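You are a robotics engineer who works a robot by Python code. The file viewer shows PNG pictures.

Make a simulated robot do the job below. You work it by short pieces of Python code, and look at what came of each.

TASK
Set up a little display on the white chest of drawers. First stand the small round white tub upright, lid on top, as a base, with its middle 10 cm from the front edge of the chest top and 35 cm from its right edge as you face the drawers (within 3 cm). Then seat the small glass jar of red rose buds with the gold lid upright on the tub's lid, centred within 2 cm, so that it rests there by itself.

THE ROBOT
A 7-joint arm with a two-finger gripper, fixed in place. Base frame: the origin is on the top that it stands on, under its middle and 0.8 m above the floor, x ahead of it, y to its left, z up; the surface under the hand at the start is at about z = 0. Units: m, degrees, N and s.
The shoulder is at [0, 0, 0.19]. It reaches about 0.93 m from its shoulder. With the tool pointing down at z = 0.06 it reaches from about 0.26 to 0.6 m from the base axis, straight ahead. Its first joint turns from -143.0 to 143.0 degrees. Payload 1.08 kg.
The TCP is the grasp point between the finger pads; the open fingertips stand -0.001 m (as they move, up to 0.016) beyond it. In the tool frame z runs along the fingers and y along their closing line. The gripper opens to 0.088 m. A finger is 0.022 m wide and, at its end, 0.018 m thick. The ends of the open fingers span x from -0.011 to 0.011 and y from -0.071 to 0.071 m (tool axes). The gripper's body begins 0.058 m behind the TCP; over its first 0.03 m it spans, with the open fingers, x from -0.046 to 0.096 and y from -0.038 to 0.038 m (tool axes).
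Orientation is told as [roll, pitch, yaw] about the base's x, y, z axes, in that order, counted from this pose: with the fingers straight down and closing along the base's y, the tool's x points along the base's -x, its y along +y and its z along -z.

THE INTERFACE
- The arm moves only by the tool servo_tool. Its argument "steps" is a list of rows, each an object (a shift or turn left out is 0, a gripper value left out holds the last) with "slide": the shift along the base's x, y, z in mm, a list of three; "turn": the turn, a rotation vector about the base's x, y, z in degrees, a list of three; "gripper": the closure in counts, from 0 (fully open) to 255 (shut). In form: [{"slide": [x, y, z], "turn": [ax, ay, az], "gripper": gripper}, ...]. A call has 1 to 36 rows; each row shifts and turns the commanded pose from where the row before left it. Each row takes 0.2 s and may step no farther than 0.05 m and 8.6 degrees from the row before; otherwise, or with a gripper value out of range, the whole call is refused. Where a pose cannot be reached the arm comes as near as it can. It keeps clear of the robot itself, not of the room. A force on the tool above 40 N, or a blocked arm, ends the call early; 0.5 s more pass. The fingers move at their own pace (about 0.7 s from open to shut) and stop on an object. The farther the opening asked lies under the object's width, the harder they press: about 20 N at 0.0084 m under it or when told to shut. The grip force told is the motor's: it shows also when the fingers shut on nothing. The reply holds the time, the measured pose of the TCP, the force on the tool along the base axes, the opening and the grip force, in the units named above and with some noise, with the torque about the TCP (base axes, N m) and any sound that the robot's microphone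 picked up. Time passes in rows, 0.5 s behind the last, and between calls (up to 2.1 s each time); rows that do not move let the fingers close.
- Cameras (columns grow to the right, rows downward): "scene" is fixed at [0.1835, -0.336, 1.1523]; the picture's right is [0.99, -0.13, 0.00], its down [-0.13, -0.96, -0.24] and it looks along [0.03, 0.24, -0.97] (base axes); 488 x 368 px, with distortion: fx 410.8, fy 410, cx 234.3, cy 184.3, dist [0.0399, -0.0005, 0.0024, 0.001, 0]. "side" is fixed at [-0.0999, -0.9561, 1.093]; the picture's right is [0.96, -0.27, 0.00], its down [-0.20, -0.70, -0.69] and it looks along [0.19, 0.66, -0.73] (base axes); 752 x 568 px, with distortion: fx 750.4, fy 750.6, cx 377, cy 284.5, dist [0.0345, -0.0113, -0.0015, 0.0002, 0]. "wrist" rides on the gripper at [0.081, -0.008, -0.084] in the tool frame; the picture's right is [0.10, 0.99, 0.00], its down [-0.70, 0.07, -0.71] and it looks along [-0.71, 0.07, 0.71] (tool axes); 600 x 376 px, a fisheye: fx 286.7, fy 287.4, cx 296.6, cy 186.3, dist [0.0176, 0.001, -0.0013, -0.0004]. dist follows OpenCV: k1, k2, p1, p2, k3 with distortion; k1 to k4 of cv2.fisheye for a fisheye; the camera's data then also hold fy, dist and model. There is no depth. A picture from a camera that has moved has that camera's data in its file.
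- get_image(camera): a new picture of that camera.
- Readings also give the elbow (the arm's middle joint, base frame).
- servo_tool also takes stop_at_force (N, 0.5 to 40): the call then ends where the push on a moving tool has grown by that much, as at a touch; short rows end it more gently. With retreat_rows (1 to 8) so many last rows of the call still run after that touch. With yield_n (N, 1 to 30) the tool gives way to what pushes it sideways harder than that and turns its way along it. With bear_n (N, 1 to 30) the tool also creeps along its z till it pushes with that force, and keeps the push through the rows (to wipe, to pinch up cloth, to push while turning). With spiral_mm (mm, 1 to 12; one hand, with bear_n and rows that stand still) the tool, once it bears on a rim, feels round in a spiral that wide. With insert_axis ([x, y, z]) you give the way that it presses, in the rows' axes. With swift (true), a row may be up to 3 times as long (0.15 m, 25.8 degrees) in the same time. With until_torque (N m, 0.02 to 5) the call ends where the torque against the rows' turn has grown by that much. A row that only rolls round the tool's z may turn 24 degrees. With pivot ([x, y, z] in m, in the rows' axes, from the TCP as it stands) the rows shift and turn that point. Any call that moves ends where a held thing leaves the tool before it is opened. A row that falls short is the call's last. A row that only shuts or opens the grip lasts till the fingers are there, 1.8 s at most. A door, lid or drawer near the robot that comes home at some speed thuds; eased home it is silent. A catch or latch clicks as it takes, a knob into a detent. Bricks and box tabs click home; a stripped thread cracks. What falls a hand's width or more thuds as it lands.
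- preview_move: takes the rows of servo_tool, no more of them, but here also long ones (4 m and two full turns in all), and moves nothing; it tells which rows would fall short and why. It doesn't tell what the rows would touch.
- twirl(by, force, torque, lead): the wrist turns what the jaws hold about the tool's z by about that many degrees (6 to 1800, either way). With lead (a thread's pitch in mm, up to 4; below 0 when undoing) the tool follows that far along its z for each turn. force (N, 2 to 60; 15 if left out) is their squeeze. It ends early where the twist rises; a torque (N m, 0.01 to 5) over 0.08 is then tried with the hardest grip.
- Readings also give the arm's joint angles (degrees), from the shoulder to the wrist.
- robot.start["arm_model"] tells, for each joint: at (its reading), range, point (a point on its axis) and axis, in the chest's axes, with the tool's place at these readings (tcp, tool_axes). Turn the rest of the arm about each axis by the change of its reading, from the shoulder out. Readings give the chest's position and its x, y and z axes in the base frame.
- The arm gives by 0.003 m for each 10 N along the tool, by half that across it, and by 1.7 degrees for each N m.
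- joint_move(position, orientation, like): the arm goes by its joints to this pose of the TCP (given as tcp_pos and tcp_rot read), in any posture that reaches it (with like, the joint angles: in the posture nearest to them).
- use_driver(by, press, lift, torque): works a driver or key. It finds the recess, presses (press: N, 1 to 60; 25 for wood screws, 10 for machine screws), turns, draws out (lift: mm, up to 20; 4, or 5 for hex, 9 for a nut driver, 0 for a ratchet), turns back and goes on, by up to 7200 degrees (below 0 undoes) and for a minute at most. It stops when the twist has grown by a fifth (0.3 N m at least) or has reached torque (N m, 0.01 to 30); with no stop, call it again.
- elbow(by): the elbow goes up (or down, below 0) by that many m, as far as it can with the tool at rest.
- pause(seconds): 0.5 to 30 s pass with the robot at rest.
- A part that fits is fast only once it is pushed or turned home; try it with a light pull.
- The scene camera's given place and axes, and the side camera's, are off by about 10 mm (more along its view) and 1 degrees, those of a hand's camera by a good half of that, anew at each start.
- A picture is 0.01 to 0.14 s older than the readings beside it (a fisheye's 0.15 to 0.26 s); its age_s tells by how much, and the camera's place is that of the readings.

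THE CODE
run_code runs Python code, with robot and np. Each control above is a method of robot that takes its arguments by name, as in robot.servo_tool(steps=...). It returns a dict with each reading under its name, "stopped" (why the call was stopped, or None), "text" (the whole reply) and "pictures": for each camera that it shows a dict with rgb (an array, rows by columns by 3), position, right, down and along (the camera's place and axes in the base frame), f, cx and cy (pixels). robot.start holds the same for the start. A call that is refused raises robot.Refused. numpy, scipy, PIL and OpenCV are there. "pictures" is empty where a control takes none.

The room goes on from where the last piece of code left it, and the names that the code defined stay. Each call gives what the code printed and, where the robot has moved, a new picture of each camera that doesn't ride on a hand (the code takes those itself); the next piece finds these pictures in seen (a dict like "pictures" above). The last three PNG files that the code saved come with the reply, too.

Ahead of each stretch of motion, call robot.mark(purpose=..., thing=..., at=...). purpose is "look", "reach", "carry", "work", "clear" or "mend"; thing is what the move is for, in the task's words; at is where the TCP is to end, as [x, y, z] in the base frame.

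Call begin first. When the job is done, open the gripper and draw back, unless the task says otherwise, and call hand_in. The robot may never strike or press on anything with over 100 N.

Request:
begin()

```text
The code runs in /workdir/runs/start0.
time: 0.0
tcp_pos: [0.4843, -0.0194, 0.2618]
tcp_rot: [0.0, 0.0, 0.0]
wrist_force: [-0.2, 0.4, 0.7]
torque: [0.01, 0.0, -0.01]
finger_gap: 0.0882
finger_force: 0.1
joint angles: [2.1, 14.1, 0.1, 15.5, -0.2, 25.2, -2.3]
elbow: [0.3096, -0.0119, 0.5519]
chest position: [0.0009, -0.0004, 0.2749]
chest axes: [[1.0, 0.0, 0.0], [0.0, 1.0, 0.0], [0.0, 0.0, 1.0]]
at 0 s; pictures: scene, side
```

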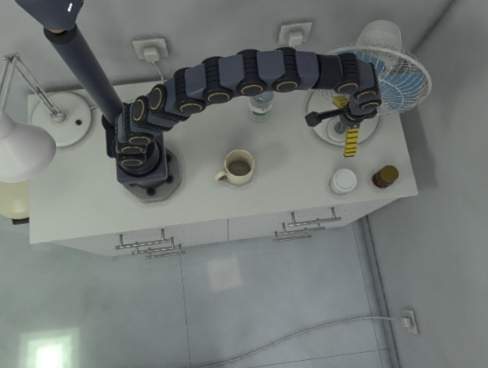

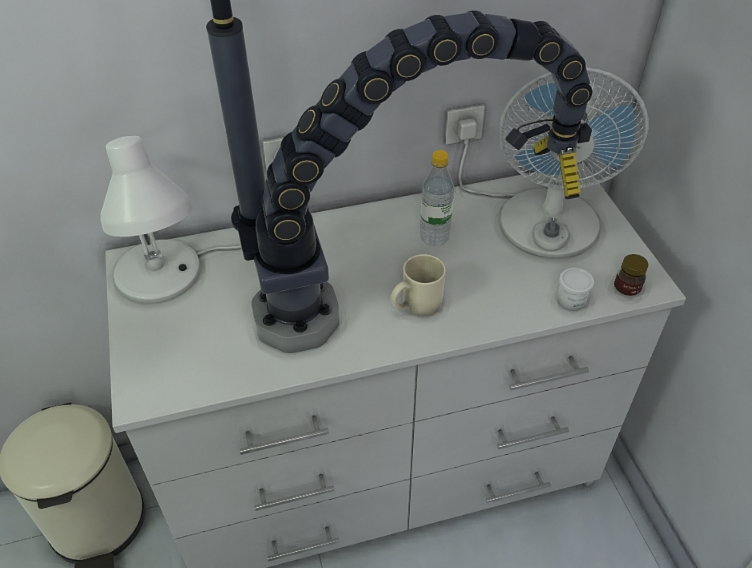

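```python
from PIL import Image
import cv2
print(robot.start.keys())
print(robot.start['arm_model'])
P=robot.start['pictures']
for k,v in P.items():
    print(k,{a:b for a,b in v.items() if a!='rgb'})
w=robot.get_image(camera='wrist')
print(w['text'])
W0=w['pictures']['wrist']
print({a:b for a,b in W0.items() if a!='rgb'})
def save(img,name,s=1,box=None):
    im=Image.fromarray(np.asarray(img))
    if box: im=im.crop(box)
    im=im.resize((int(im.width*s),int(im.height*s)),Image.BICUBIC)
    im.save(name)
save(W0['rgb'],'w0.png',2)
save(P['scene']['rgb'],'sc.png',5,(200,60,440,260))
save(P['side']['rgb'],'sd.png',4,(380,130,710,390))
```

```text
dict_keys(['stopped', 'text', 'time', 'tcp_pos', 'tcp_rot', 'wrist_force', 'torque', 'finger_gap', 'finger_force', 'joint angles', 'elbow', 'chest position', 'chest axes', 'pictures', 'arm_model'])
{'at': [2.15, 14.08, 0.11, 15.55, -0.17, 25.2, -2.25], 'range': [[-141.0, 141.0], [-24.0, 37.0], [-36.0, 36.0], [-17.0, 37.0], [-164.0, 164.0], [-39.0, 39.0], [-172.0, 172.0]], 'point': [[0.0, 0.0, -0.085], [0.0401, -0.0015, 0.1038], [0.1154, -0.0044, 0.1869], [0.3101, -0.0125, 0.2754], [0.3643, -0.0146, 0.2615], [0.4832, -0.0193, 0.1616], [0.4832, -0.0193, 0.1016]], 'axis': [[0.0, 0.0, -1.0], [0.1125, 2.9979, 0.0], [1.4798, -0.0555, -1.3443], [0.1599, 3.9968, 0.011], [0.9677, -0.038, -0.2491], [0.1178, 2.9977, -0.0002], [-0.0003, -0.0001, -1.0]], 'slides': [False, False, False, False, False, False, False], 'tcp': [0.4832, -0.0193, -0.0133], 'tool_axes': [[-1.0, 0.0, 0.0003], [0.0, 1.0, -0.0001], [-0.0003, -0.0001, -1.0]]}
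scene {'position': array([ 0.1835, -0.336 ,  1.1523]), 'right': array([ 0.9912, -0.1324,  0.    ]), 'down': array([-0.1286, -0.9627, -0.238 ]), 'along': array([ 0.0315,  0.2359, -0.9713]), 'f': 410.8, 'cx': 234.3, 'cy': 184.3, 'fy': 410.0, 'dist': array([ 0.0399, -0.0005,  0.0024,  0.001 ,  0.    ]), 'model': 'radial', 'age_s': 0.125}
wrist {'position': array([ 0.4036, -0.027 ,  0.3463]), 'right': array([-0.1016,  0.9948,  0.0015]), 'down': array([0.7024, 0.0707, 0.7082]), 'along': array([ 0.7045,  0.073 , -0.706 ]), 'f': 286.7, 'cx': 296.6, 'cy': 186.3, 'fy': 287.4, 'dist': array([ 0.0176,  0.001 , -0.0013, -0.0004]), 'model': 'fisheye', 'age_s': 0.222}
side {'position': array([-0.0999, -0.9561,  1.093 ]), 'right': array([ 0.9622, -0.2724,  0.    ]), 'down': array([-0.1983, -0.7005, -0.6856]), 'along': array([ 0.1868,  0.6596, -0.728 ]), 'f': 750.4, 'cx': 377.0, 'cy': 284.5, 'fy': 750.6, 'dist': array([ 0.0345, -0.0113, -0.0015,  0.0002,  0.    ]), 'model': 'radial', 'age_s': 0.126}
taken
{'position': array([ 0.4036, -0.027 ,  0.3463]), 'right': array([-0.1016,  0.9948,  0.0015]), 'down': array([0.7024, 0.0707, 0.7082]), 'along': array([ 0.7045,  0.073 , -0.706 ]), 'f': 286.7, 'cx': 296.6, 'cy': 186.3, 'fy': 287.4, 'dist': array([ 0.0176,  0.001 , -0.0013, -0.0004]), 'model': 'fisheye', 'age_s': 0.222}
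at 0 s; pictures: w0.png, sc.png, sd.png
```

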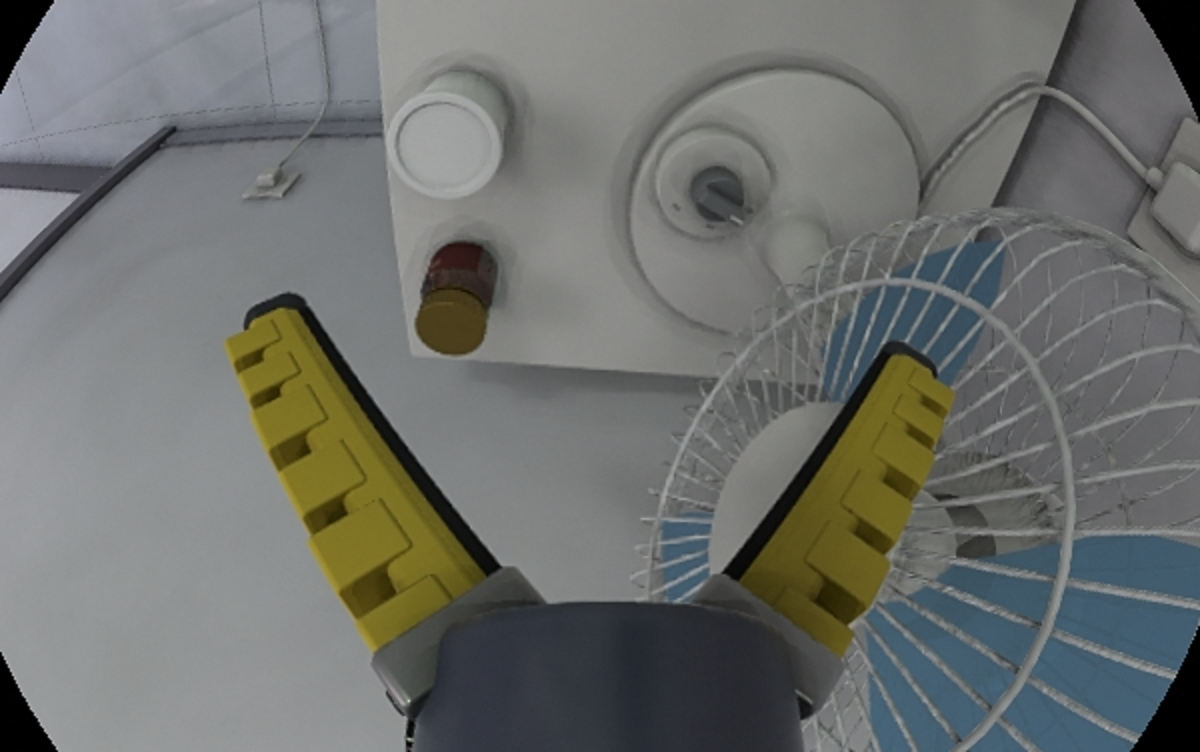

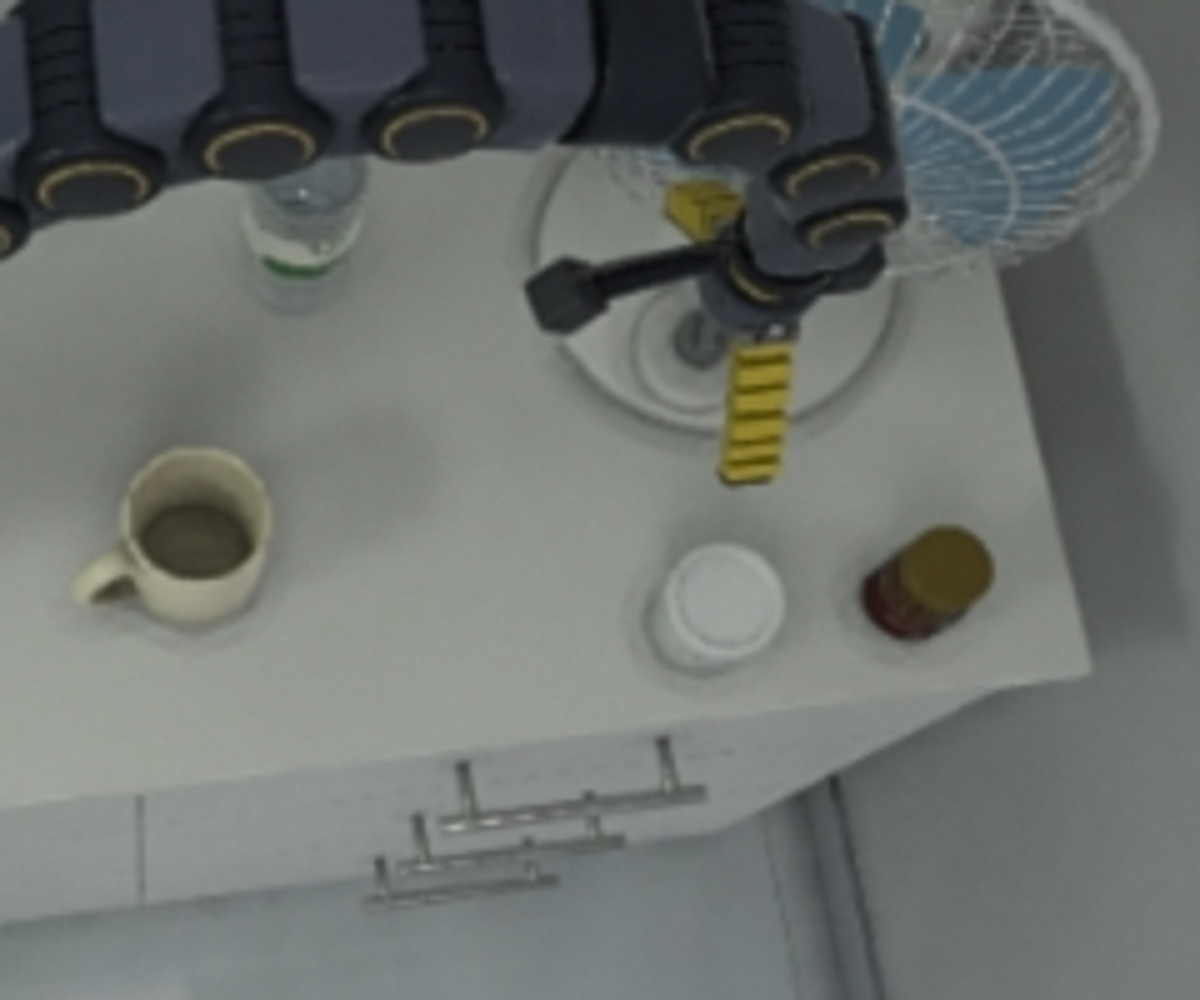

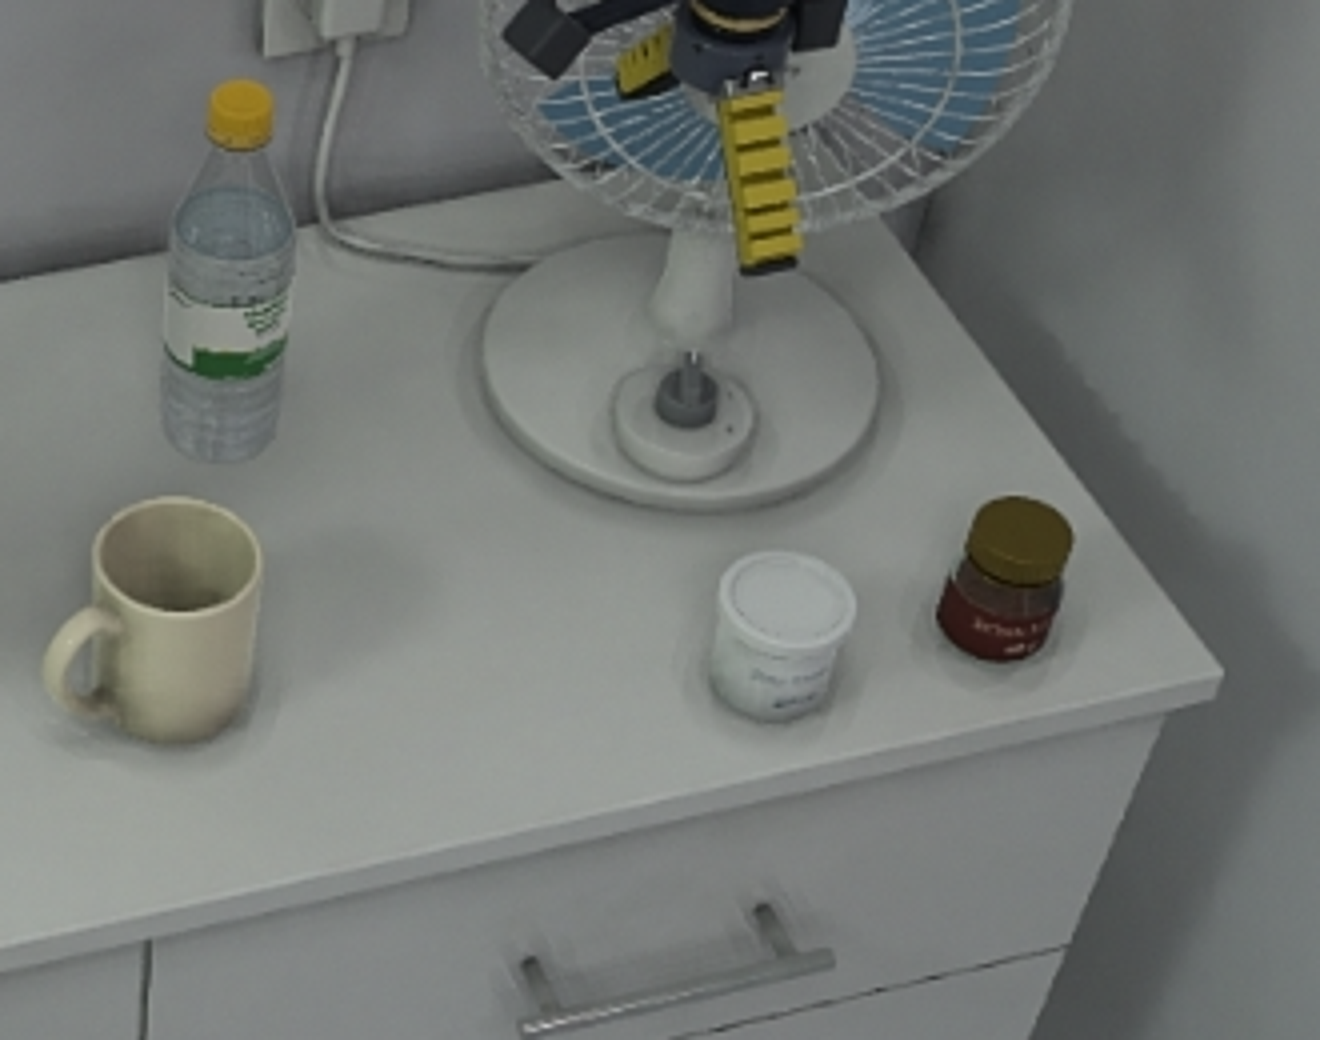

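```python
def ray(c,u,v):
    K=np.array([[c['f'],0,c['cx']],[0,c['fy'],c['cy']],[0,0,1.]])
    p=np.array([[[u,v]]],float)
    if c['model']=='fisheye':
        x,y=(u-c['cx'])/c['f'],(v-c['cy'])/c['fy']
        td=np.hypot(x,y); t=td; k=c['dist']
        for i in range(30):
            t=td/(1+k[0]*t**2+k[1]*t**4+k[2]*t**6+k[3]*t**8)
        d=np.array([np.sin(t)*x/max(td,1e-9),np.sin(t)*y/max(td,1e-9),np.cos(t)])
    else:
        x,y=cv2.undistortPoints(p,K,np.array(c['dist'],float))[0,0]
        d=np.array([x,y,1.])
    D=d[0]*c['right']+d[1]*c['down']+d[2]*c['along']
    return D/np.linalg.norm(D)
def onz(c,u,v,z=0):
    d=ray(c,u,v); t=(z-c['position'][2])/d[2]
    return c['position']+t*d
def proj(c,X):
    X=np.atleast_2d(X)-c['position']
    Y=np.stack([X@c['right'],X@c['down'],X@c['along']],1)
    if c['model']=='fisheye':
        r=np.hypot(Y[:,0],Y[:,1]); t=np.arctan2(r,Y[:,2]);k=c['dist']
        td=t*(1+k[0]*t**2+k[1]*t**4+k[2]*t**6+k[3]*t**8)
        return np.stack([c['cx']+c['f']*td*Y[:,0]/r,c['cy']+c['fy']*td*Y[:,1]/r],1)
    K=np.array([[c['f'],0,c['cx']],[0,c['fy'],c['cy']],[0,0,1.]])
    return cv2.projectPoints(Y.reshape(-1,1,3),np.zeros(3),np.zeros(3),K,np.array(c['dist'],float))[0].reshape(-1,2)
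def tri(obs):
    A=np.zeros((3,3));b=np.zeros(3)
    for c,u,v in obs:
        d=ray(c,u,v);M=np.eye(3)-np.outer(d,d);A+=M;b+=M@c['position']
    X=np.linalg.solve(A,b)
    return X,[np.round(proj(c,X)[0]-[u,v],1) for c,u,v in obs]
SC=P['scene'];SD=P['side']
def sc(x,y): return (SC,200+(x+.5)/5-.5,60+(y+.5)/5-.5)
def sd(x,y): return (SD,380+(x+.5)/4-.5,130+(y+.5)/4-.5)
def w0(x,y): return (W0,(x+.5)/2-.5,(y+.5)/2-.5)
np.set_printoptions(precision=4,suppress=True)
print('corner FR',tri([sc(1091,668),sd(1224,672),w0(411,355)]))
for o in [sc(1091,668),sd(1224,672),w0(411,355)]: print(onz(*o))
print('tub lid',tri([sc(724,600),sd(787,600),w0(444,144)]))
print('jar lid',tri([sc(947,568),sd(1021,531),w0(451,321)]))
print('mug rim',tri([sc(196,513),sd(177,556)]))
print('front edge')
for o in [sc(0,805),sc(500,741),sd(0,948),sd(600,812),w0(377,10),w0(386,180),(SC,30,243),(SD,113,427)]: print(onz(*o))
print('right edge')
for o in [sc(1000,275),sd(890,228),w0(700,377)]: print(onz(*o))
print('back left', onz(SD,106,251), onz(SC,27,96))
save(SC['rgb'],'sc.png',3)
save(SD['rgb'],'sd.png',2)
```

```text
corner FR (array([ 0.7516, -0.1529, -0.0116]), [array([4.1, 0.9]), array([-5.1, -0.2]), array([-0.1, -1.1])])
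[ 0.7353 -0.1507  0.    ]
[ 0.752  -0.1647  0.    ]
[ 0.743 -0.149  0.   ]
tub lid (array([ 0.5317, -0.0976,  0.0465]), [array([3.2, 0.8]), array([-4.9,  0.1]), array([-0.2,  0.2])])
jar lid (array([ 0.6526, -0.0973,  0.0582]), [array([3.4, 0.4]), array([-5. ,  0.7]), array([-0.4,  0.4])])
mug rim (array([ 0.247 , -0.0211,  0.0835]), [array([3.3, 1.1]), array([-5. , -0.9])])
front edge
[ 0.1097 -0.1479  0.    ]
[ 0.3957 -0.149   0.    ]
[ 0.1294 -0.1639  0.    ]
[ 0.4233 -0.1641  0.    ]
[ 0.4625 -0.1483  0.    ]
[ 0.579  -0.1504  0.    ]
[-0.3611 -0.1465  0.    ]
[-0.3392 -0.1629  0.    ]
right edge
[0.7392 0.0921 0.    ]
[0.7553 0.1882 0.    ]
[0.7447 0.1014 0.    ]
back left [-0.3356  0.2793  0.    ] [-0.3632  0.3002  0.    ]
at 0 s; pictures: sc.png, sd.png
```

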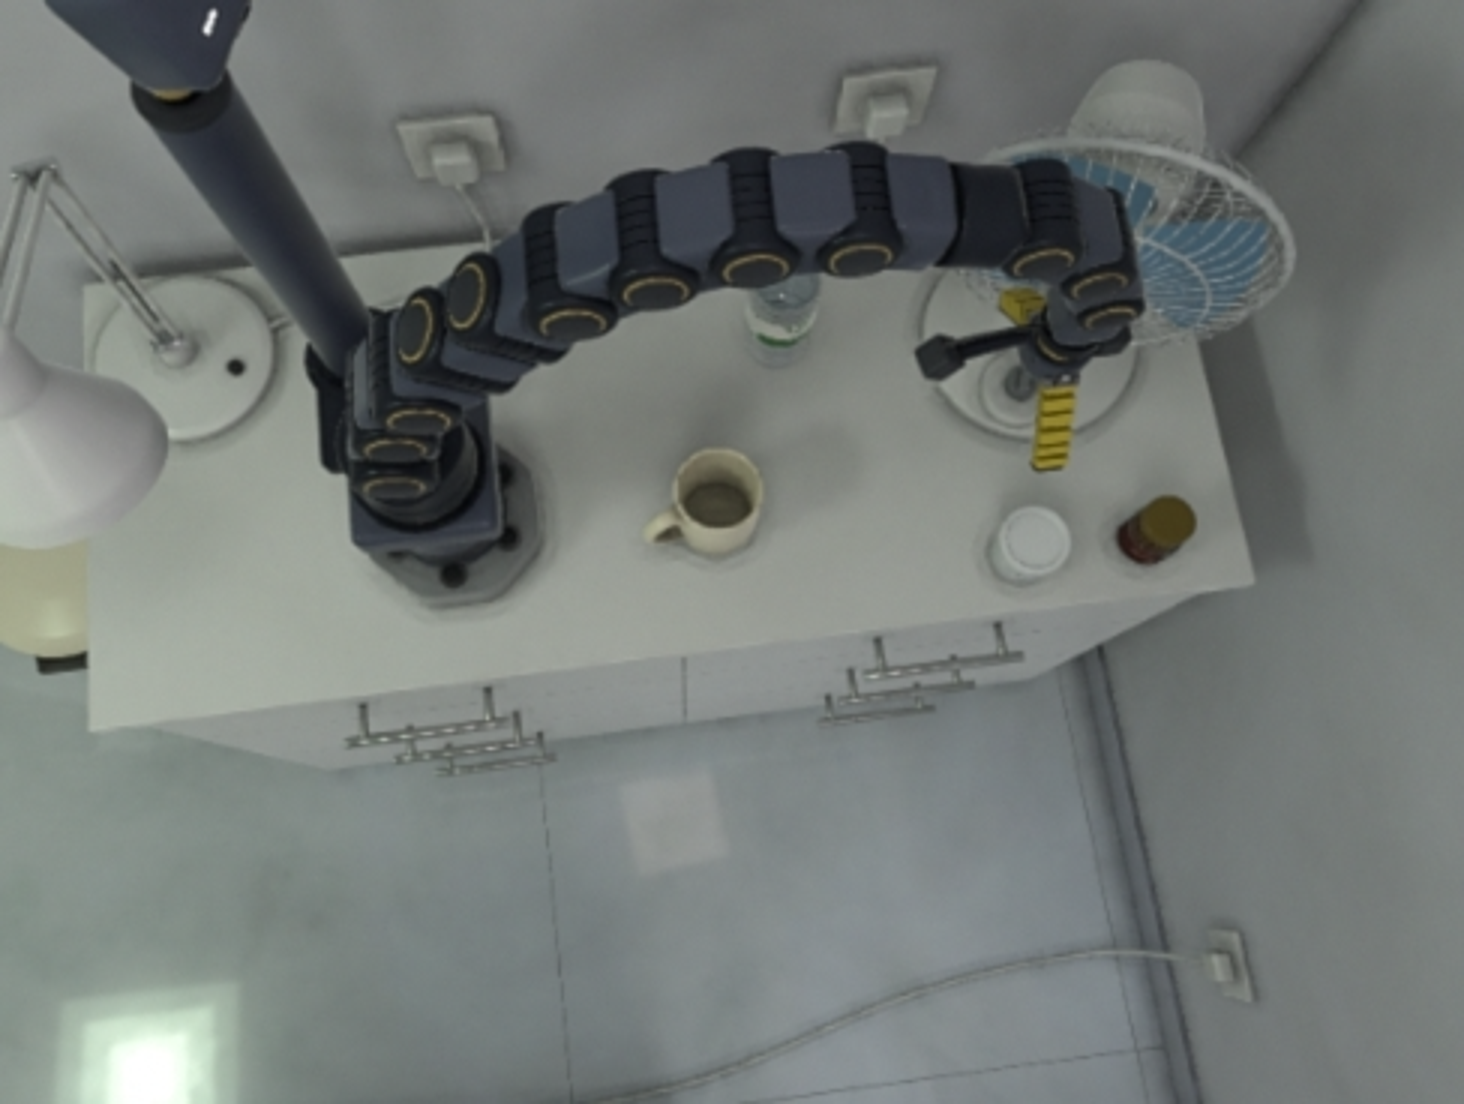

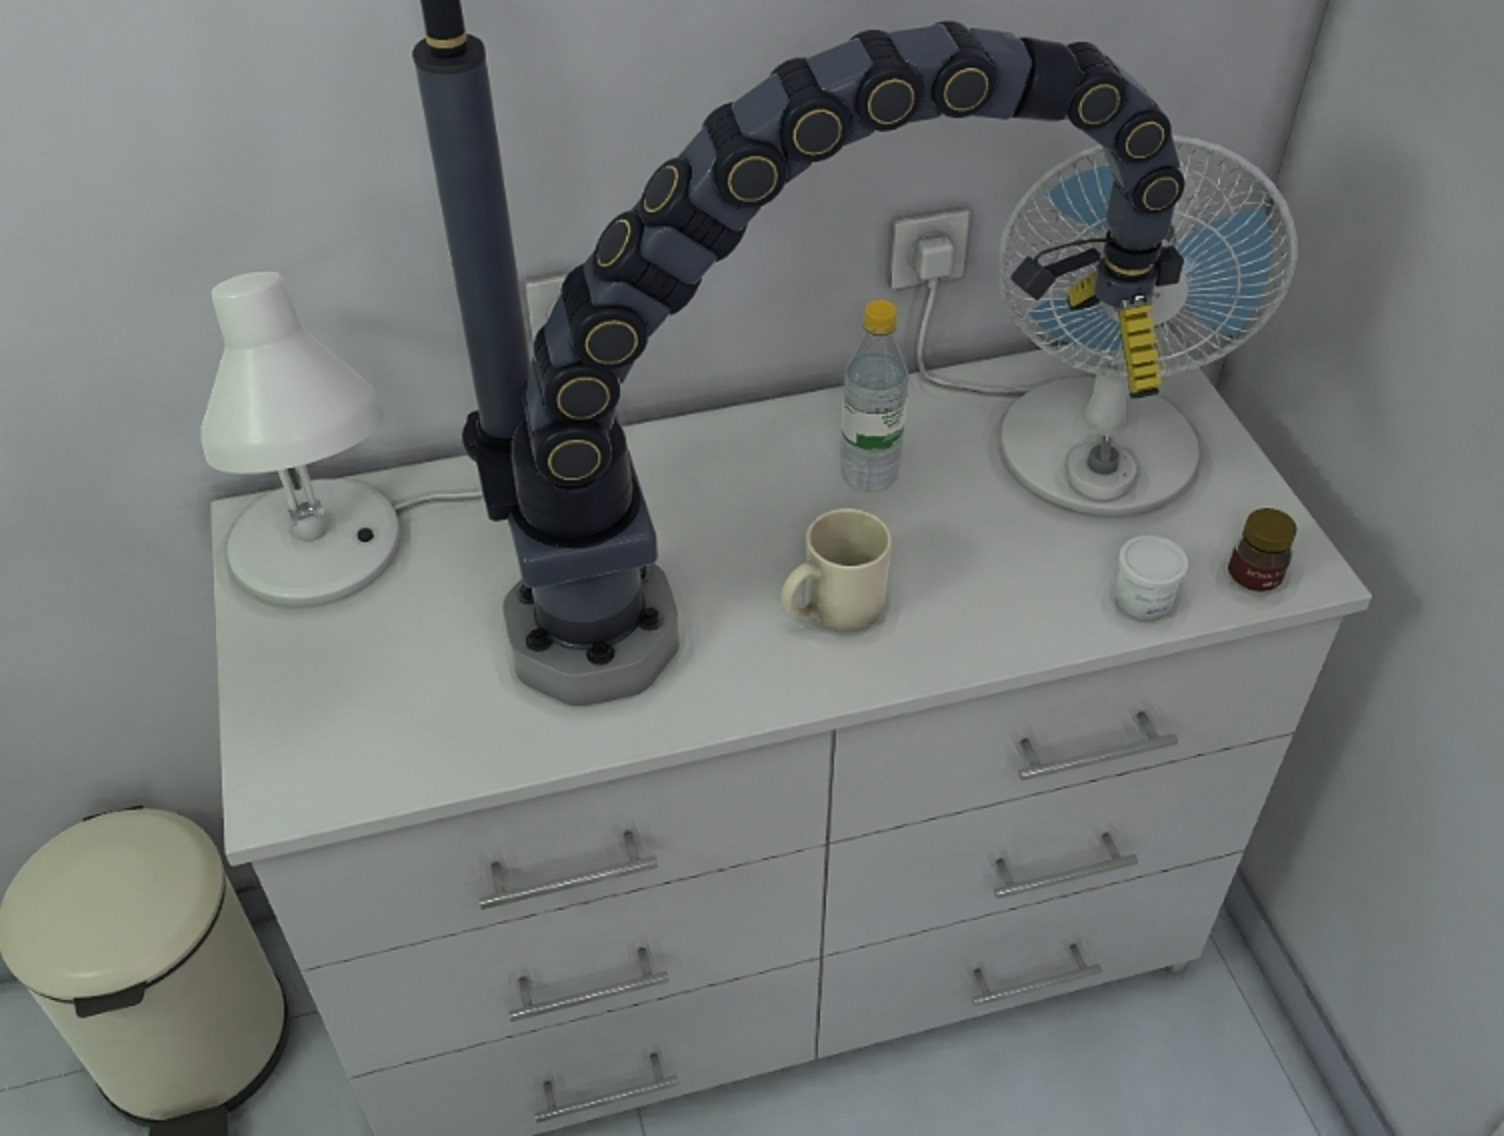

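```python
def avg(cam,n=6):
    ims=[robot.get_image(camera=cam)['pictures'][cam] for i in range(n)]
    c=dict(ims[-1]); c['rgb']=np.mean([i['rgb'].astype(float) for i in ims],0).round().astype(np.uint8)
    c['position']=np.mean([i['position'] for i in ims],0)
    return c
SC=avg('scene');SD=avg('side');W0=avg('wrist')
def enh(img,lo=20,hi=200): return np.clip((img.astype(float)-lo)*255/(hi-lo),0,255).astype(np.uint8)
save(enh(W0['rgb']),'w0.png',7,(170,15,290,195))
save(enh(SC['rgb']),'sc.png',12,(320,145,425,205))
save(enh(SD['rgb']),'sd.png',9,(545,240,695,325))
```

```text
at 0 s; pictures: w0.png, sc.png, sd.png
```

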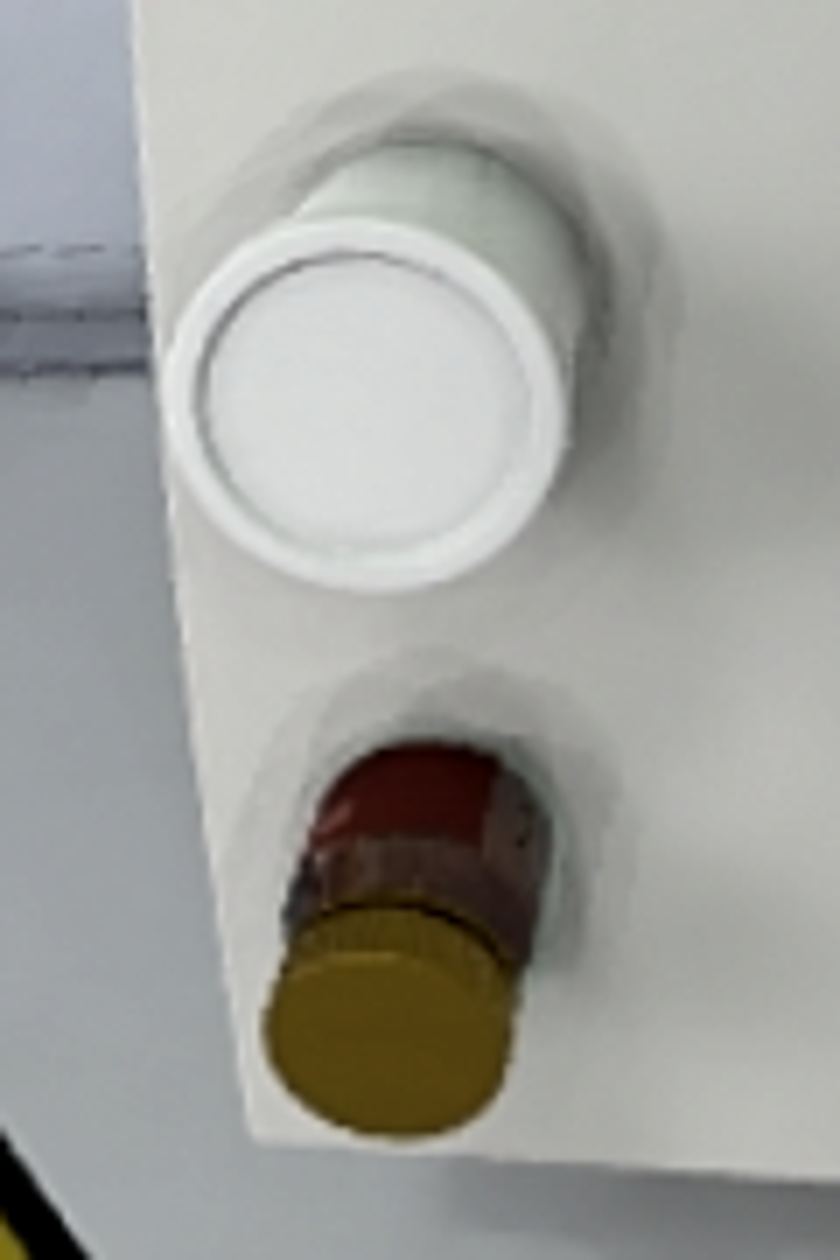

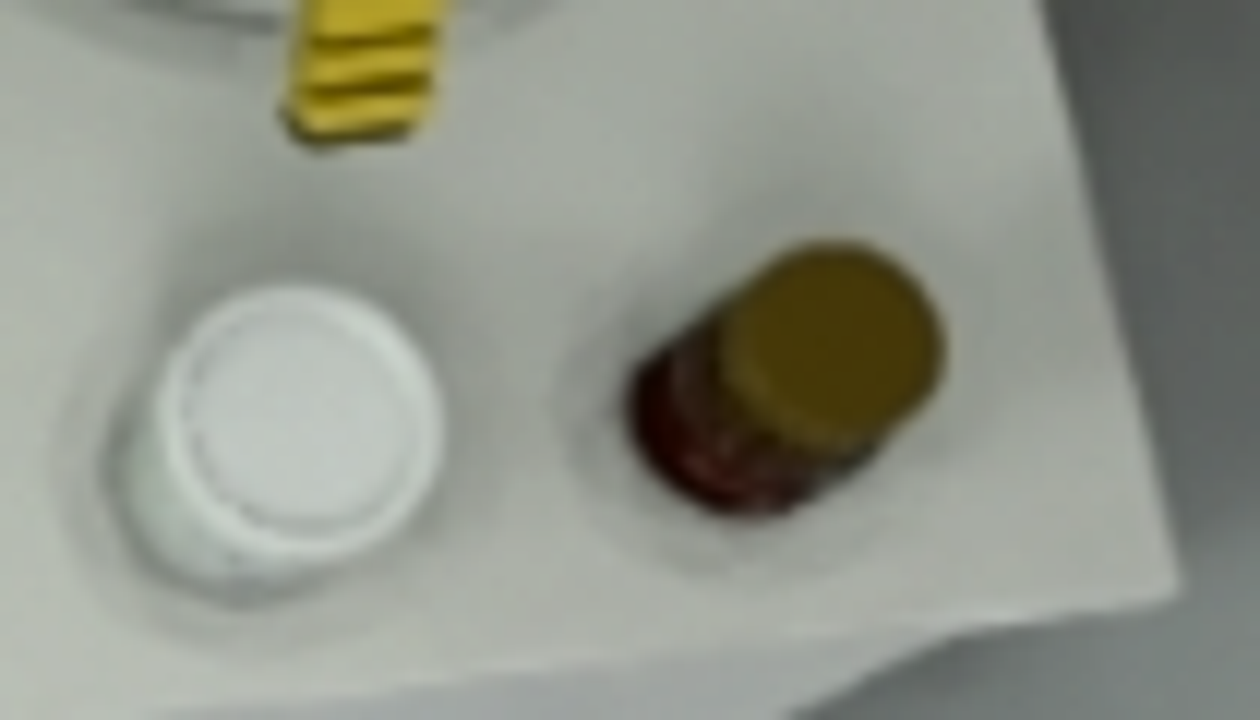

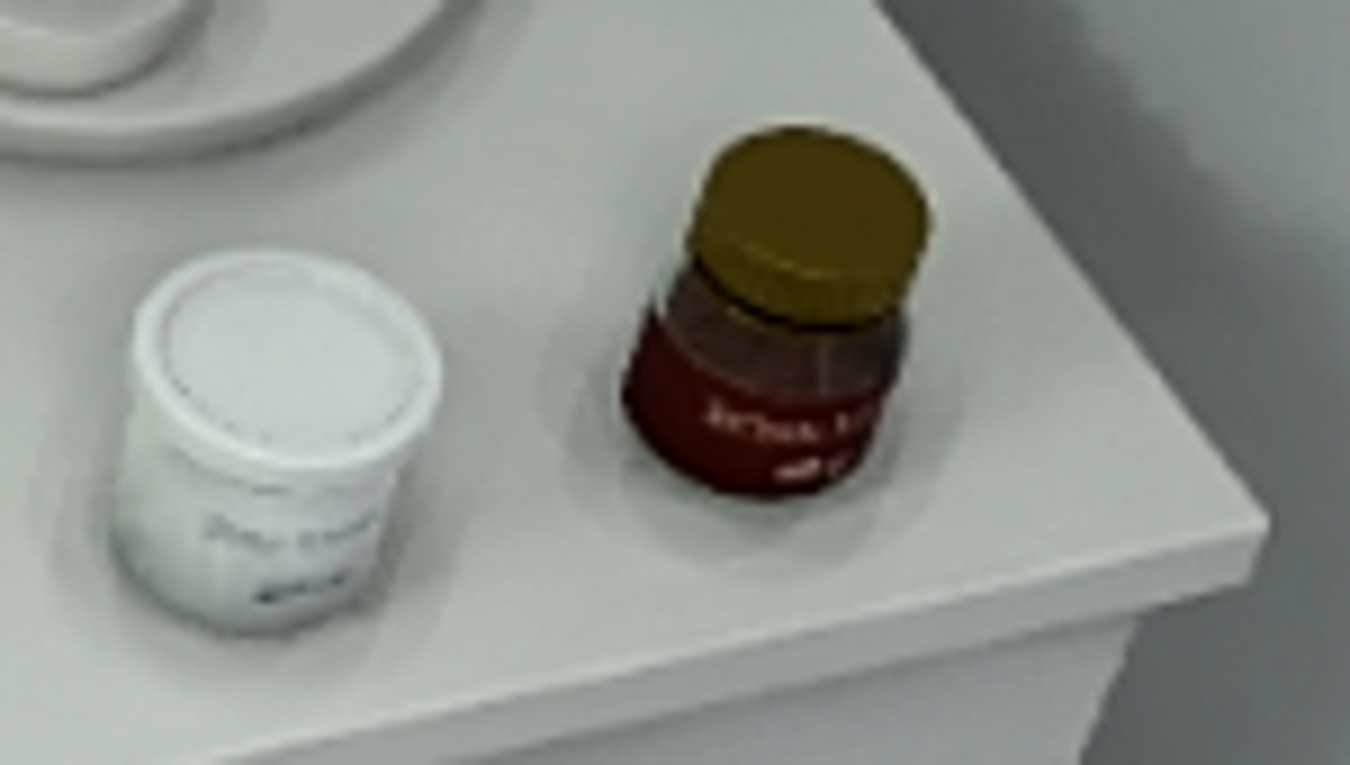

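```python
from scipy.optimize import least_squares
from scipy.spatial.transform import Rotation as Rot
def px(x,y,s,o): return np.array([o[0]+(x+.5)/s-.5,o[1]+(y+.5)/s-.5])
wz=lambda x,y:px(x,y,7,(170,15)); scz=lambda x,y:px(x,y,12,(320,145)); sdz=lambda x,y:px(x,y,9,(545,240))
sc3=lambda x,y:px(x,y,3,(0,0)); sd2=lambda x,y:px(x,y,2,(0,0)); w2=lambda x,y:px(x,y,2,(0,0))
sc5=lambda x,y:px(x,y,5,(200,60)); sd4=lambda x,y:px(x,y,4,(380,130))
def adj(c,p):
    R=Rot.from_rotvec(p[3:6]).as_matrix(); d=dict(c)
    d['position']=c['position']+p[:3]
    for k in('right','down','along'): d[k]=R@c[k]
    return d
circ={'tublid':{'w':[wz(*p) for p in [(168,400),(200,305),(270,240),(360,215),(460,245),(535,315),(567,410),(545,500),(480,563),(380,592),(280,565),(200,495)]],
 'sc':[scz(*p) for p in [(295,285),(390,320),(443,420),(405,515),(305,555),(205,520),(160,420),(195,330)]],
 'sd':[sdz(*p) for p in [(265,250),(370,280),(440,375),(400,448),(315,470),(200,440),(135,350),(175,277)]]},
 'jarlid':{'w':[wz(*p) for p in [(265,1030),(300,970),(380,955),(470,990),(510,1055),(480,1115),(400,1137),(310,1105)]],
 'sc':[scz(*p) for p in [(835,240),(910,272),(945,350),(915,415),(770,270)]],
 'sd':[sdz(*p) for p in [(800,127),(885,155),(930,220),(895,268),(825,275),(740,250),(702,195),(735,145)]]},
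 'tubbot':{'w':[wz(*p) for p in [(350,160),(430,138),(510,165),(570,230)]],
 'sc':[scz(*p) for p in [(120,480),(150,550),(240,595)]],
 'sd':[sdz(*p) for p in [(120,540),(170,605),(255,632),(340,610)]]},
 'jarbot':{'w':[wz(*p) for p in [(350,765),(430,740),(510,765)]],
 'sc':[scz(*p) for p in [(630,405),(665,485),(745,520)]],
 'sd':[sdz(*p) for p in [(625,400),(680,470),(765,497),(835,478)]]}}
def unpack(p):
    cams={'sc':adj(SC,p[0:6]),'sd':adj(SD,p[6:12]),'w':adj(W0,p[12:18])}
    return cams,p[18:]
th=np.linspace(0,2*np.pi,361)
def circle(x,y,z,r): return np.stack([x+r*np.cos(th),y+r*np.sin(th),np.full_like(th,z)],1)
def cres(c,uv,x,y,z,r):
    X=onz(c,uv[0],uv[1],z); return (np.hypot(X[0]-x,X[1]-y)-r)/np.linalg.norm(X-c['position'])*c['f']
def res(p):
    cams,q=unpack(p); r=[]
    xr,yf,xl,yb=q[:4]; tx,ty,tz,tr,tb=q[4:9]; jx,jy,jz,jr,jb=q[9:14]; mug=q[14:17]; knob=q[17:20]
    for k,uv,X in [('sc',scz(1182,592),[xr,yf,0]),('sd',sdz(1270,518),[xr,yf,0]),('w',wz(252,1140),[xr,yf,0]),
        ('sc',sc3(90,730),[xl,yf,0]),('sd',sd2(226,853),[xl,yf,0]),('sc',sc3(83,286),[xl,yb,0]),('sd',sd2(211,501),[xl,yb,0]),
        ('sc',sc5(196,513),mug),('sd',sd4(177,556),mug)]:
        r+=list((proj(cams[k],np.array(X))[0]-uv)/.6)
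    for k,uv,ax,val in [('w',wz(133,10),1,yf),('w',wz(190,680),1,yf),('w',wz(830,1180),0,xr),('w',w2(1075,0),1,yb),('w',w2(1000,190),1,yb),('sd',sdz(878,5),0,xr),('sc',scz(1040,5),0,xr),('sd',sd4(0,283),1,yb),('sd',sd4(520,187),1,yb),('sd',sdz(220,762),1,yf)]:
        X=onz(cams[k],*uv); r.append((X[ax]-val)/np.linalg.norm(X-cams[k]['position'])*cams[k]['f']/.8)
    for n,par in [('tublid',(tx,ty,tz,tr)),('jarlid',(jx,jy,jz,jr)),('tubbot',(tx,ty,0.002,tb)),('jarbot',(jx,jy,0.002,jb))]:
        for k,l in circ[n].items():
            for uv in l: r.append(cres(cams[k],uv,*par)/(.6 if 'lid' in n else 1))
    r+=list(p[0:3]/.008)+list(p[3:6]/.012)+list(p[6:9]/.008)+list(p[9:12]/.012)+list(p[12:15]/.004)+list(p[15:18]/.007)
    r+=list(knob)
    return np.array(r)
p0=np.r_[np.zeros(18),.745,-.15,-.35,.3,.53,-.098,.055,.033,.03,.65,-.098,.07,.024,.028,.247,-.02,.09,0,0,0]
s=least_squares(res,p0,x_scale=.01)
cov=np.linalg.inv(s.jac.T@s.jac);sg=np.sqrt(np.diag(cov))
print(s.cost,len(s.fun));print(s.x[:18].reshape(3,6))
print('chest',s.x[18:22],sg[18:22]);print('tub',s.x[22:27],sg[22:27]);print('jar',s.x[27:32],sg[27:32]);print('mug',s.x[32:35])
CAM,q=unpack(s.x)
print('base check', proj(CAM['sd'],np.array([[0,0,0.],[0,0,.04]]))*2, proj(CAM['sc'],np.array([[0,0,0.],[0,0,.04]]))*3)
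print('bottle cap',tri([(CAM['sd'],*sd4(241,98)),(CAM['sd'],*sd4(241,98.1))])[0] if 0 else onz(CAM['sd'],*sd4(220,420),0))
print('fan hub',tri([(CAM['sd'],*sd4(790,70)),(CAM['w'],*w2(800,520))]))
```

```text
13.247001878918555 119
[[ 0.0013  0.0011 -0.0028 -0.002  -0.0083  0.0034]
 [ 0.0018  0.0017  0.0037  0.0036  0.0044  0.0053]
 [-0.0008 -0.0007  0.0016 -0.0017 -0.0034 -0.0011]]
chest [ 0.7469 -0.1512 -0.3486  0.296 ] [0.0047 0.004  0.0049 0.0054]
tub [ 0.5299 -0.0968  0.0574  0.032   0.0282] [0.004  0.0039 0.0011 0.0002 0.0007]
jar [ 0.6497 -0.0967  0.0715  0.0229  0.0236] [0.0043 0.0039 0.0011 0.0003 0.0009]
mug [ 0.247  -0.0207  0.091 ]
base check [[593.3585 638.5575]
 [589.8427 610.8797]] [[457.641  524.6361]
 [449.6944 513.5192]]
bottle cap [0.332  0.1549 0.    ]
fan hub (array([0.5685, 0.0623, 0.2477]), [array([ 0.1, -1.1]), array([-1.7, -2.2])])
at 0 s; pictures: none, as the robot has not moved
```

```python
tcp0=np.array(robot.start['tcp_pos'])
c=CAM['w']
for n,uv in [('Lroot',(497,570)),('Lmid',(400,435)),('Ltip',(303,305)),('Ltipouter',(228,343)),('Rroot',(722,577)),('Rmid',(810,455)),('Rtip',(888,348)),('Rtipouter',(955,395))]:
    d=ray(c,*w2(*uv)); t=(tcp0[0]-.011-c['position'][0])/d[0]; print(n,c['position']+t*d-tcp0)
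save(enh(SD['rgb'],0,200),'sd.png',9,(495,100,615,210))
def prev(pos,rv,frm=tcp0):
    r=robot.preview_move(steps=[{'slide':list((np.array(pos)-frm)*1000),'turn':list(rv)}]); return r['text']
print(prev([.53,-.097,.035],[0,0,0]))
for a in (0,10,15,20,25,30):
    print(a,prev([.65,-.097,.04],[0,-a,0]))
    print(a,prev([.397,-.051,.097],[0,-a,0]))
```

```text
Lroot [-0.011  -0.014   0.0537]
Lmid [-0.011  -0.0316  0.0325]
Ltip [-0.011  -0.0598  0.0027]
Ltipouter [-0.011  -0.0717  0.0149]
Rroot [-0.011   0.0165  0.0536]
Rmid [-0.011   0.0353  0.0316]
Rtip [-0.011   0.0631  0.0018]
Rtipouter [-0.011   0.0758  0.0148]
every row is in reach
0 would fall short: row 1 (row 1: the arm can't take that pose from this posture; short by 0.081 m and 0.0 degrees; no clear posture reaches the last pose from here; it does with the tool turned by [0.0, -15.0, 0.0] degrees about the base axes)
0 every row is in reach
10 would fall short: row 1 (row 1: the arm can't take that pose from this posture; short by 0.028 m and 1.0 degrees; no clear posture reaches the last pose from here; it does with the tool turned by [10.0, -11.0, 2.0] degrees about the base axes)
10 every row is in reach
15 every row is in reach
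15 every row is in reach
20 every row is in reach
20 every row is in reach
25 every row is in reach
25 every row is in reach
30 every row is in reach
30 every row is in reach
at 0 s; pictures: scene, side, sd.png
```

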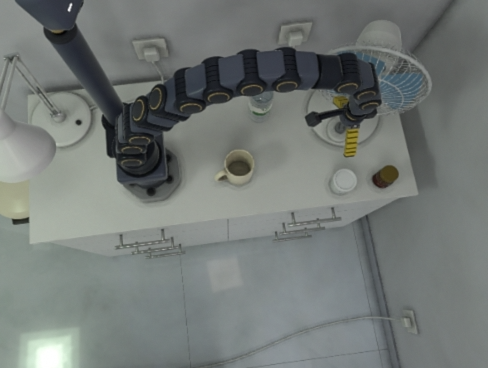

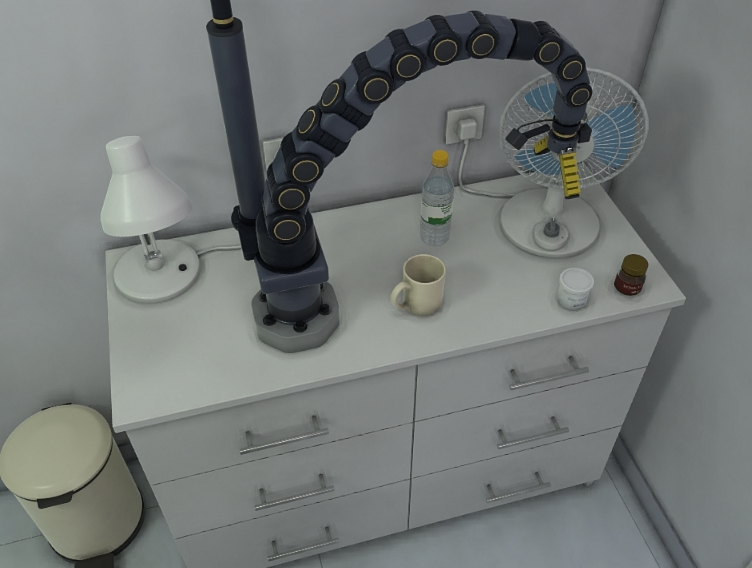

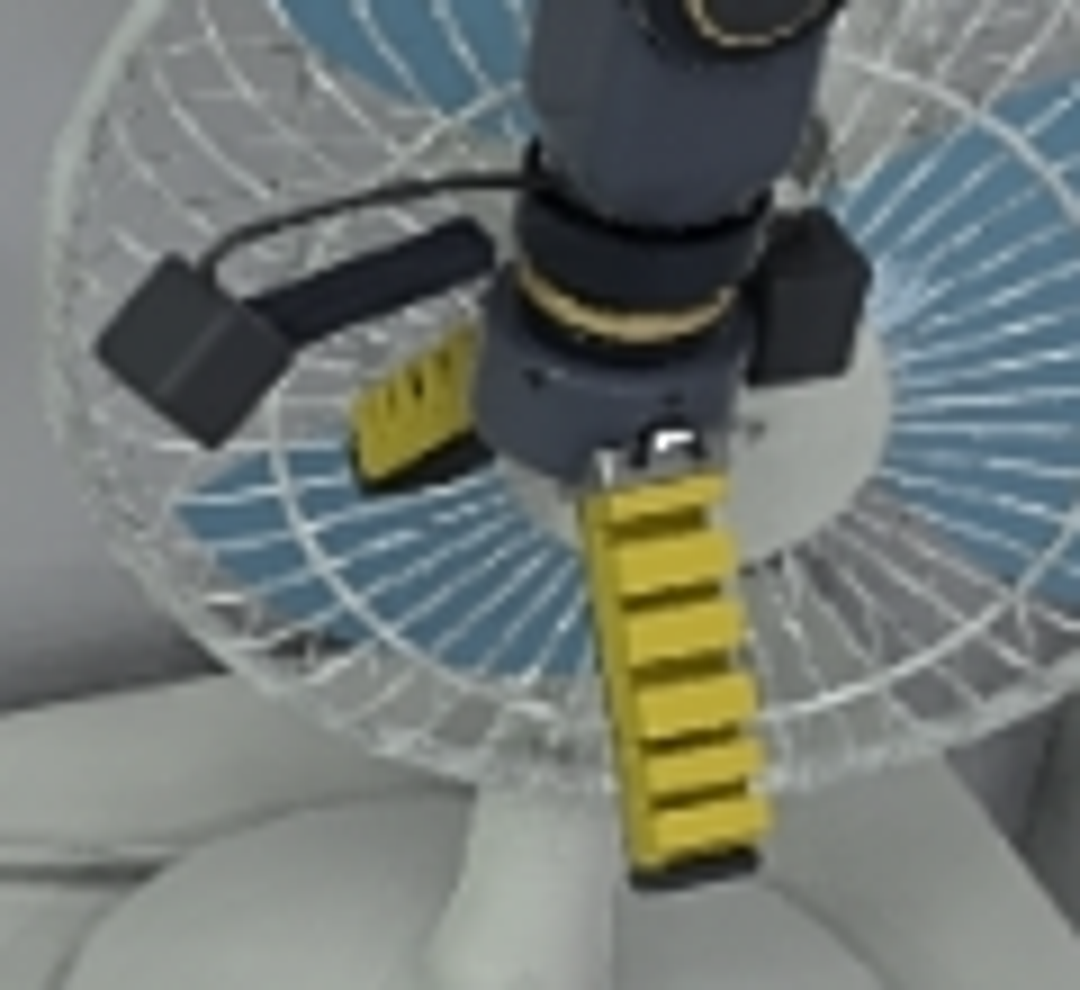

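```python
from scipy.interpolate import CubicSpline
state={'pos':tcp0.copy(),'R':Rot.identity()}
def rows_for(pts,n,R1=None,grip=None,ease=True,rspan=(0,1),p0=None,R0=None):
    p0=state['pos'] if p0 is None else np.array(p0); R0=state['R'] if R0 is None else R0
    pts=np.array([p0]+[np.array(p,float) for p in pts])
    d=np.r_[0,np.cumsum(np.linalg.norm(np.diff(pts,axis=0),axis=1))]
    from scipy.interpolate import PchipInterpolator
    f=PchipInterpolator(d/d[-1],pts)
    t=np.linspace(0,1,n+1); s=(.5-.5*np.cos(np.pi*t)) if ease else t
    X=f(s); rv=np.zeros(3) if R1 is None else (R1*R0.inv()).as_rotvec(degrees=True)
    u=np.clip((t-rspan[0])/(rspan[1]-rspan[0]),0,1); u=.5-.5*np.cos(np.pi*u)
    rows=[]
    for i in range(n):
        r={'slide':[round(float(a),2) for a in (X[i+1]-X[i])*1000],'turn':[round(float(a),3) for a in rv*(u[i+1]-u[i])]}
        if grip is not None:
            g=grip(t[i+1]) if callable(grip) else grip
            if g is not None: r['gripper']=int(g)
        rows.append(r)
    return rows
def run(rows,**k):
    r=robot.servo_tool(steps=rows,**k); print(r['text'])
    if r['stopped']:
        state['pos']=np.array(r['tcp_pos']); state['R']=Rot.from_euler('xyz',r['tcp_rot'],degrees=True)
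    else:
        for w in rows:
            state['pos']=state['pos']+np.array(w.get('slide',[0,0,0]))/1000
            state['R']=Rot.from_rotvec(w.get('turn',[0,0,0]),degrees=True)*state['R']
    print('cmd',state['pos'],state['R'].as_euler('xyz',degrees=True))
    return r
rows=rows_for([[.515,-.08,.20],[.530,-.097,.115]],9)
print(robot.preview_move(steps=rows)['text'])
robot.mark(purpose='reach',thing='small round white tub',at=[.530,-.097,.05])
r=run(rows)
W1=avg('wrist',4); print(W1['position'])
save(enh(W1['rgb']),'w1.png',2)
```

```text
every row is in reach
time: 2.3
tcp_pos: [0.5285, -0.0968, 0.1153]
tcp_rot: [0.0, 0.0, 0.0]
wrist_force: [-0.6, 0.3, -0.2]
torque: [0.03, 0.01, 0.04]
finger_gap: 0.0882
finger_force: 0.0
joint angles: [6.4, 22.2, 3.1, 12.2, -2.7, 21.5, -10.9]
elbow: [0.3722, -0.0667, 0.4285]
joints allow a turn about the tool's z of: [190.0, -160.0]
chest position: [0.0009, -0.0004, 0.2749]
chest axes: [[1.0, 0.0, 0.0], [0.0, 1.0, 0.0], [0.0, 0.0, 1.0]]
cmd [ 0.53  -0.097  0.115] [0. 0. 0.]
[ 0.4472 -0.1065  0.1987]
at 2 s; pictures: scene, side, w1.png
```

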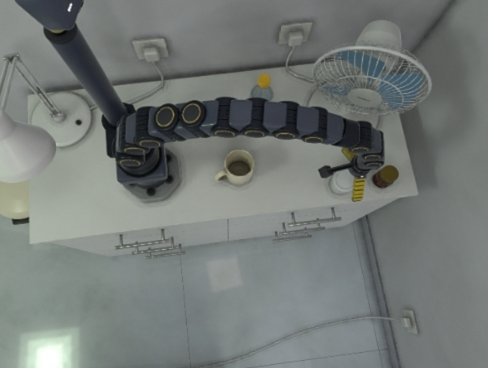

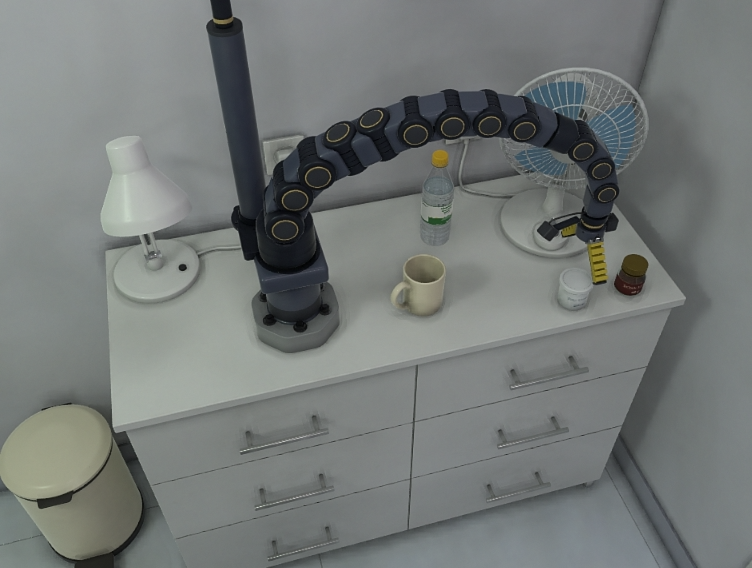

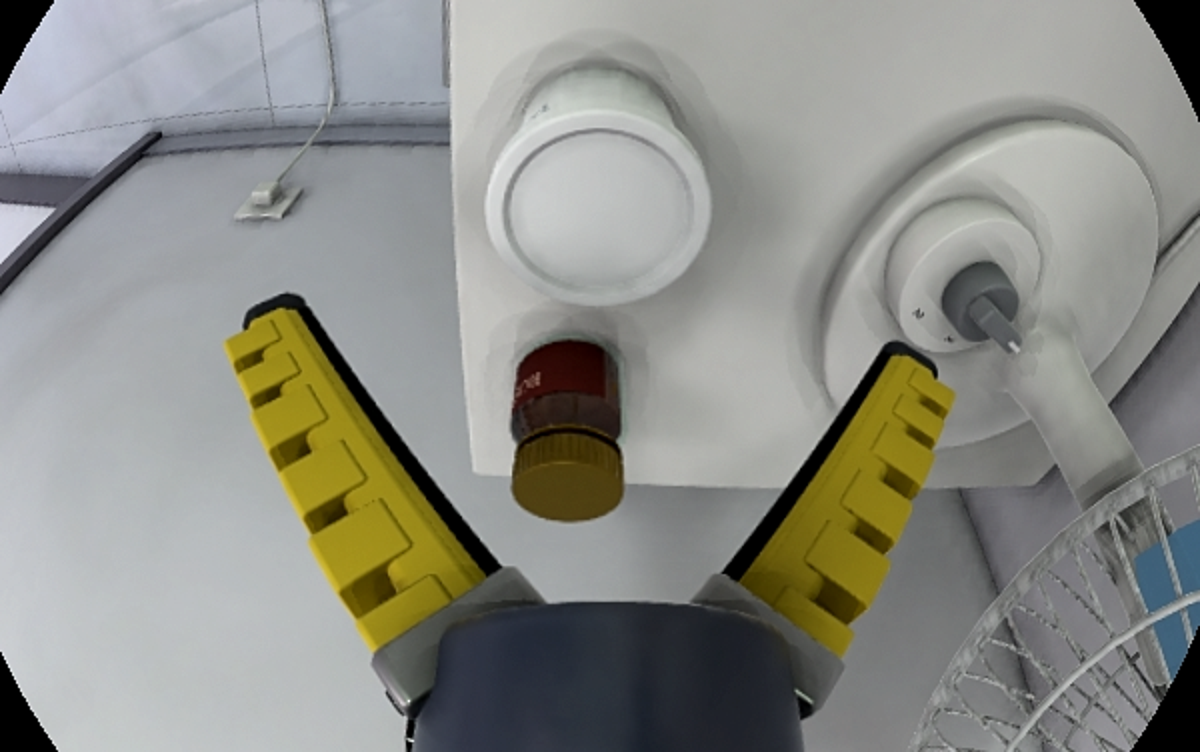

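```python
save(enh(W1['rgb']),'w1a.png',8,(230,20,370,165))
save(enh(W1['rgb'],0,170),'w1b.png',9,(225,160,345,270))
```

```text
at 2 s; pictures: w1a.png, w1b.png
```

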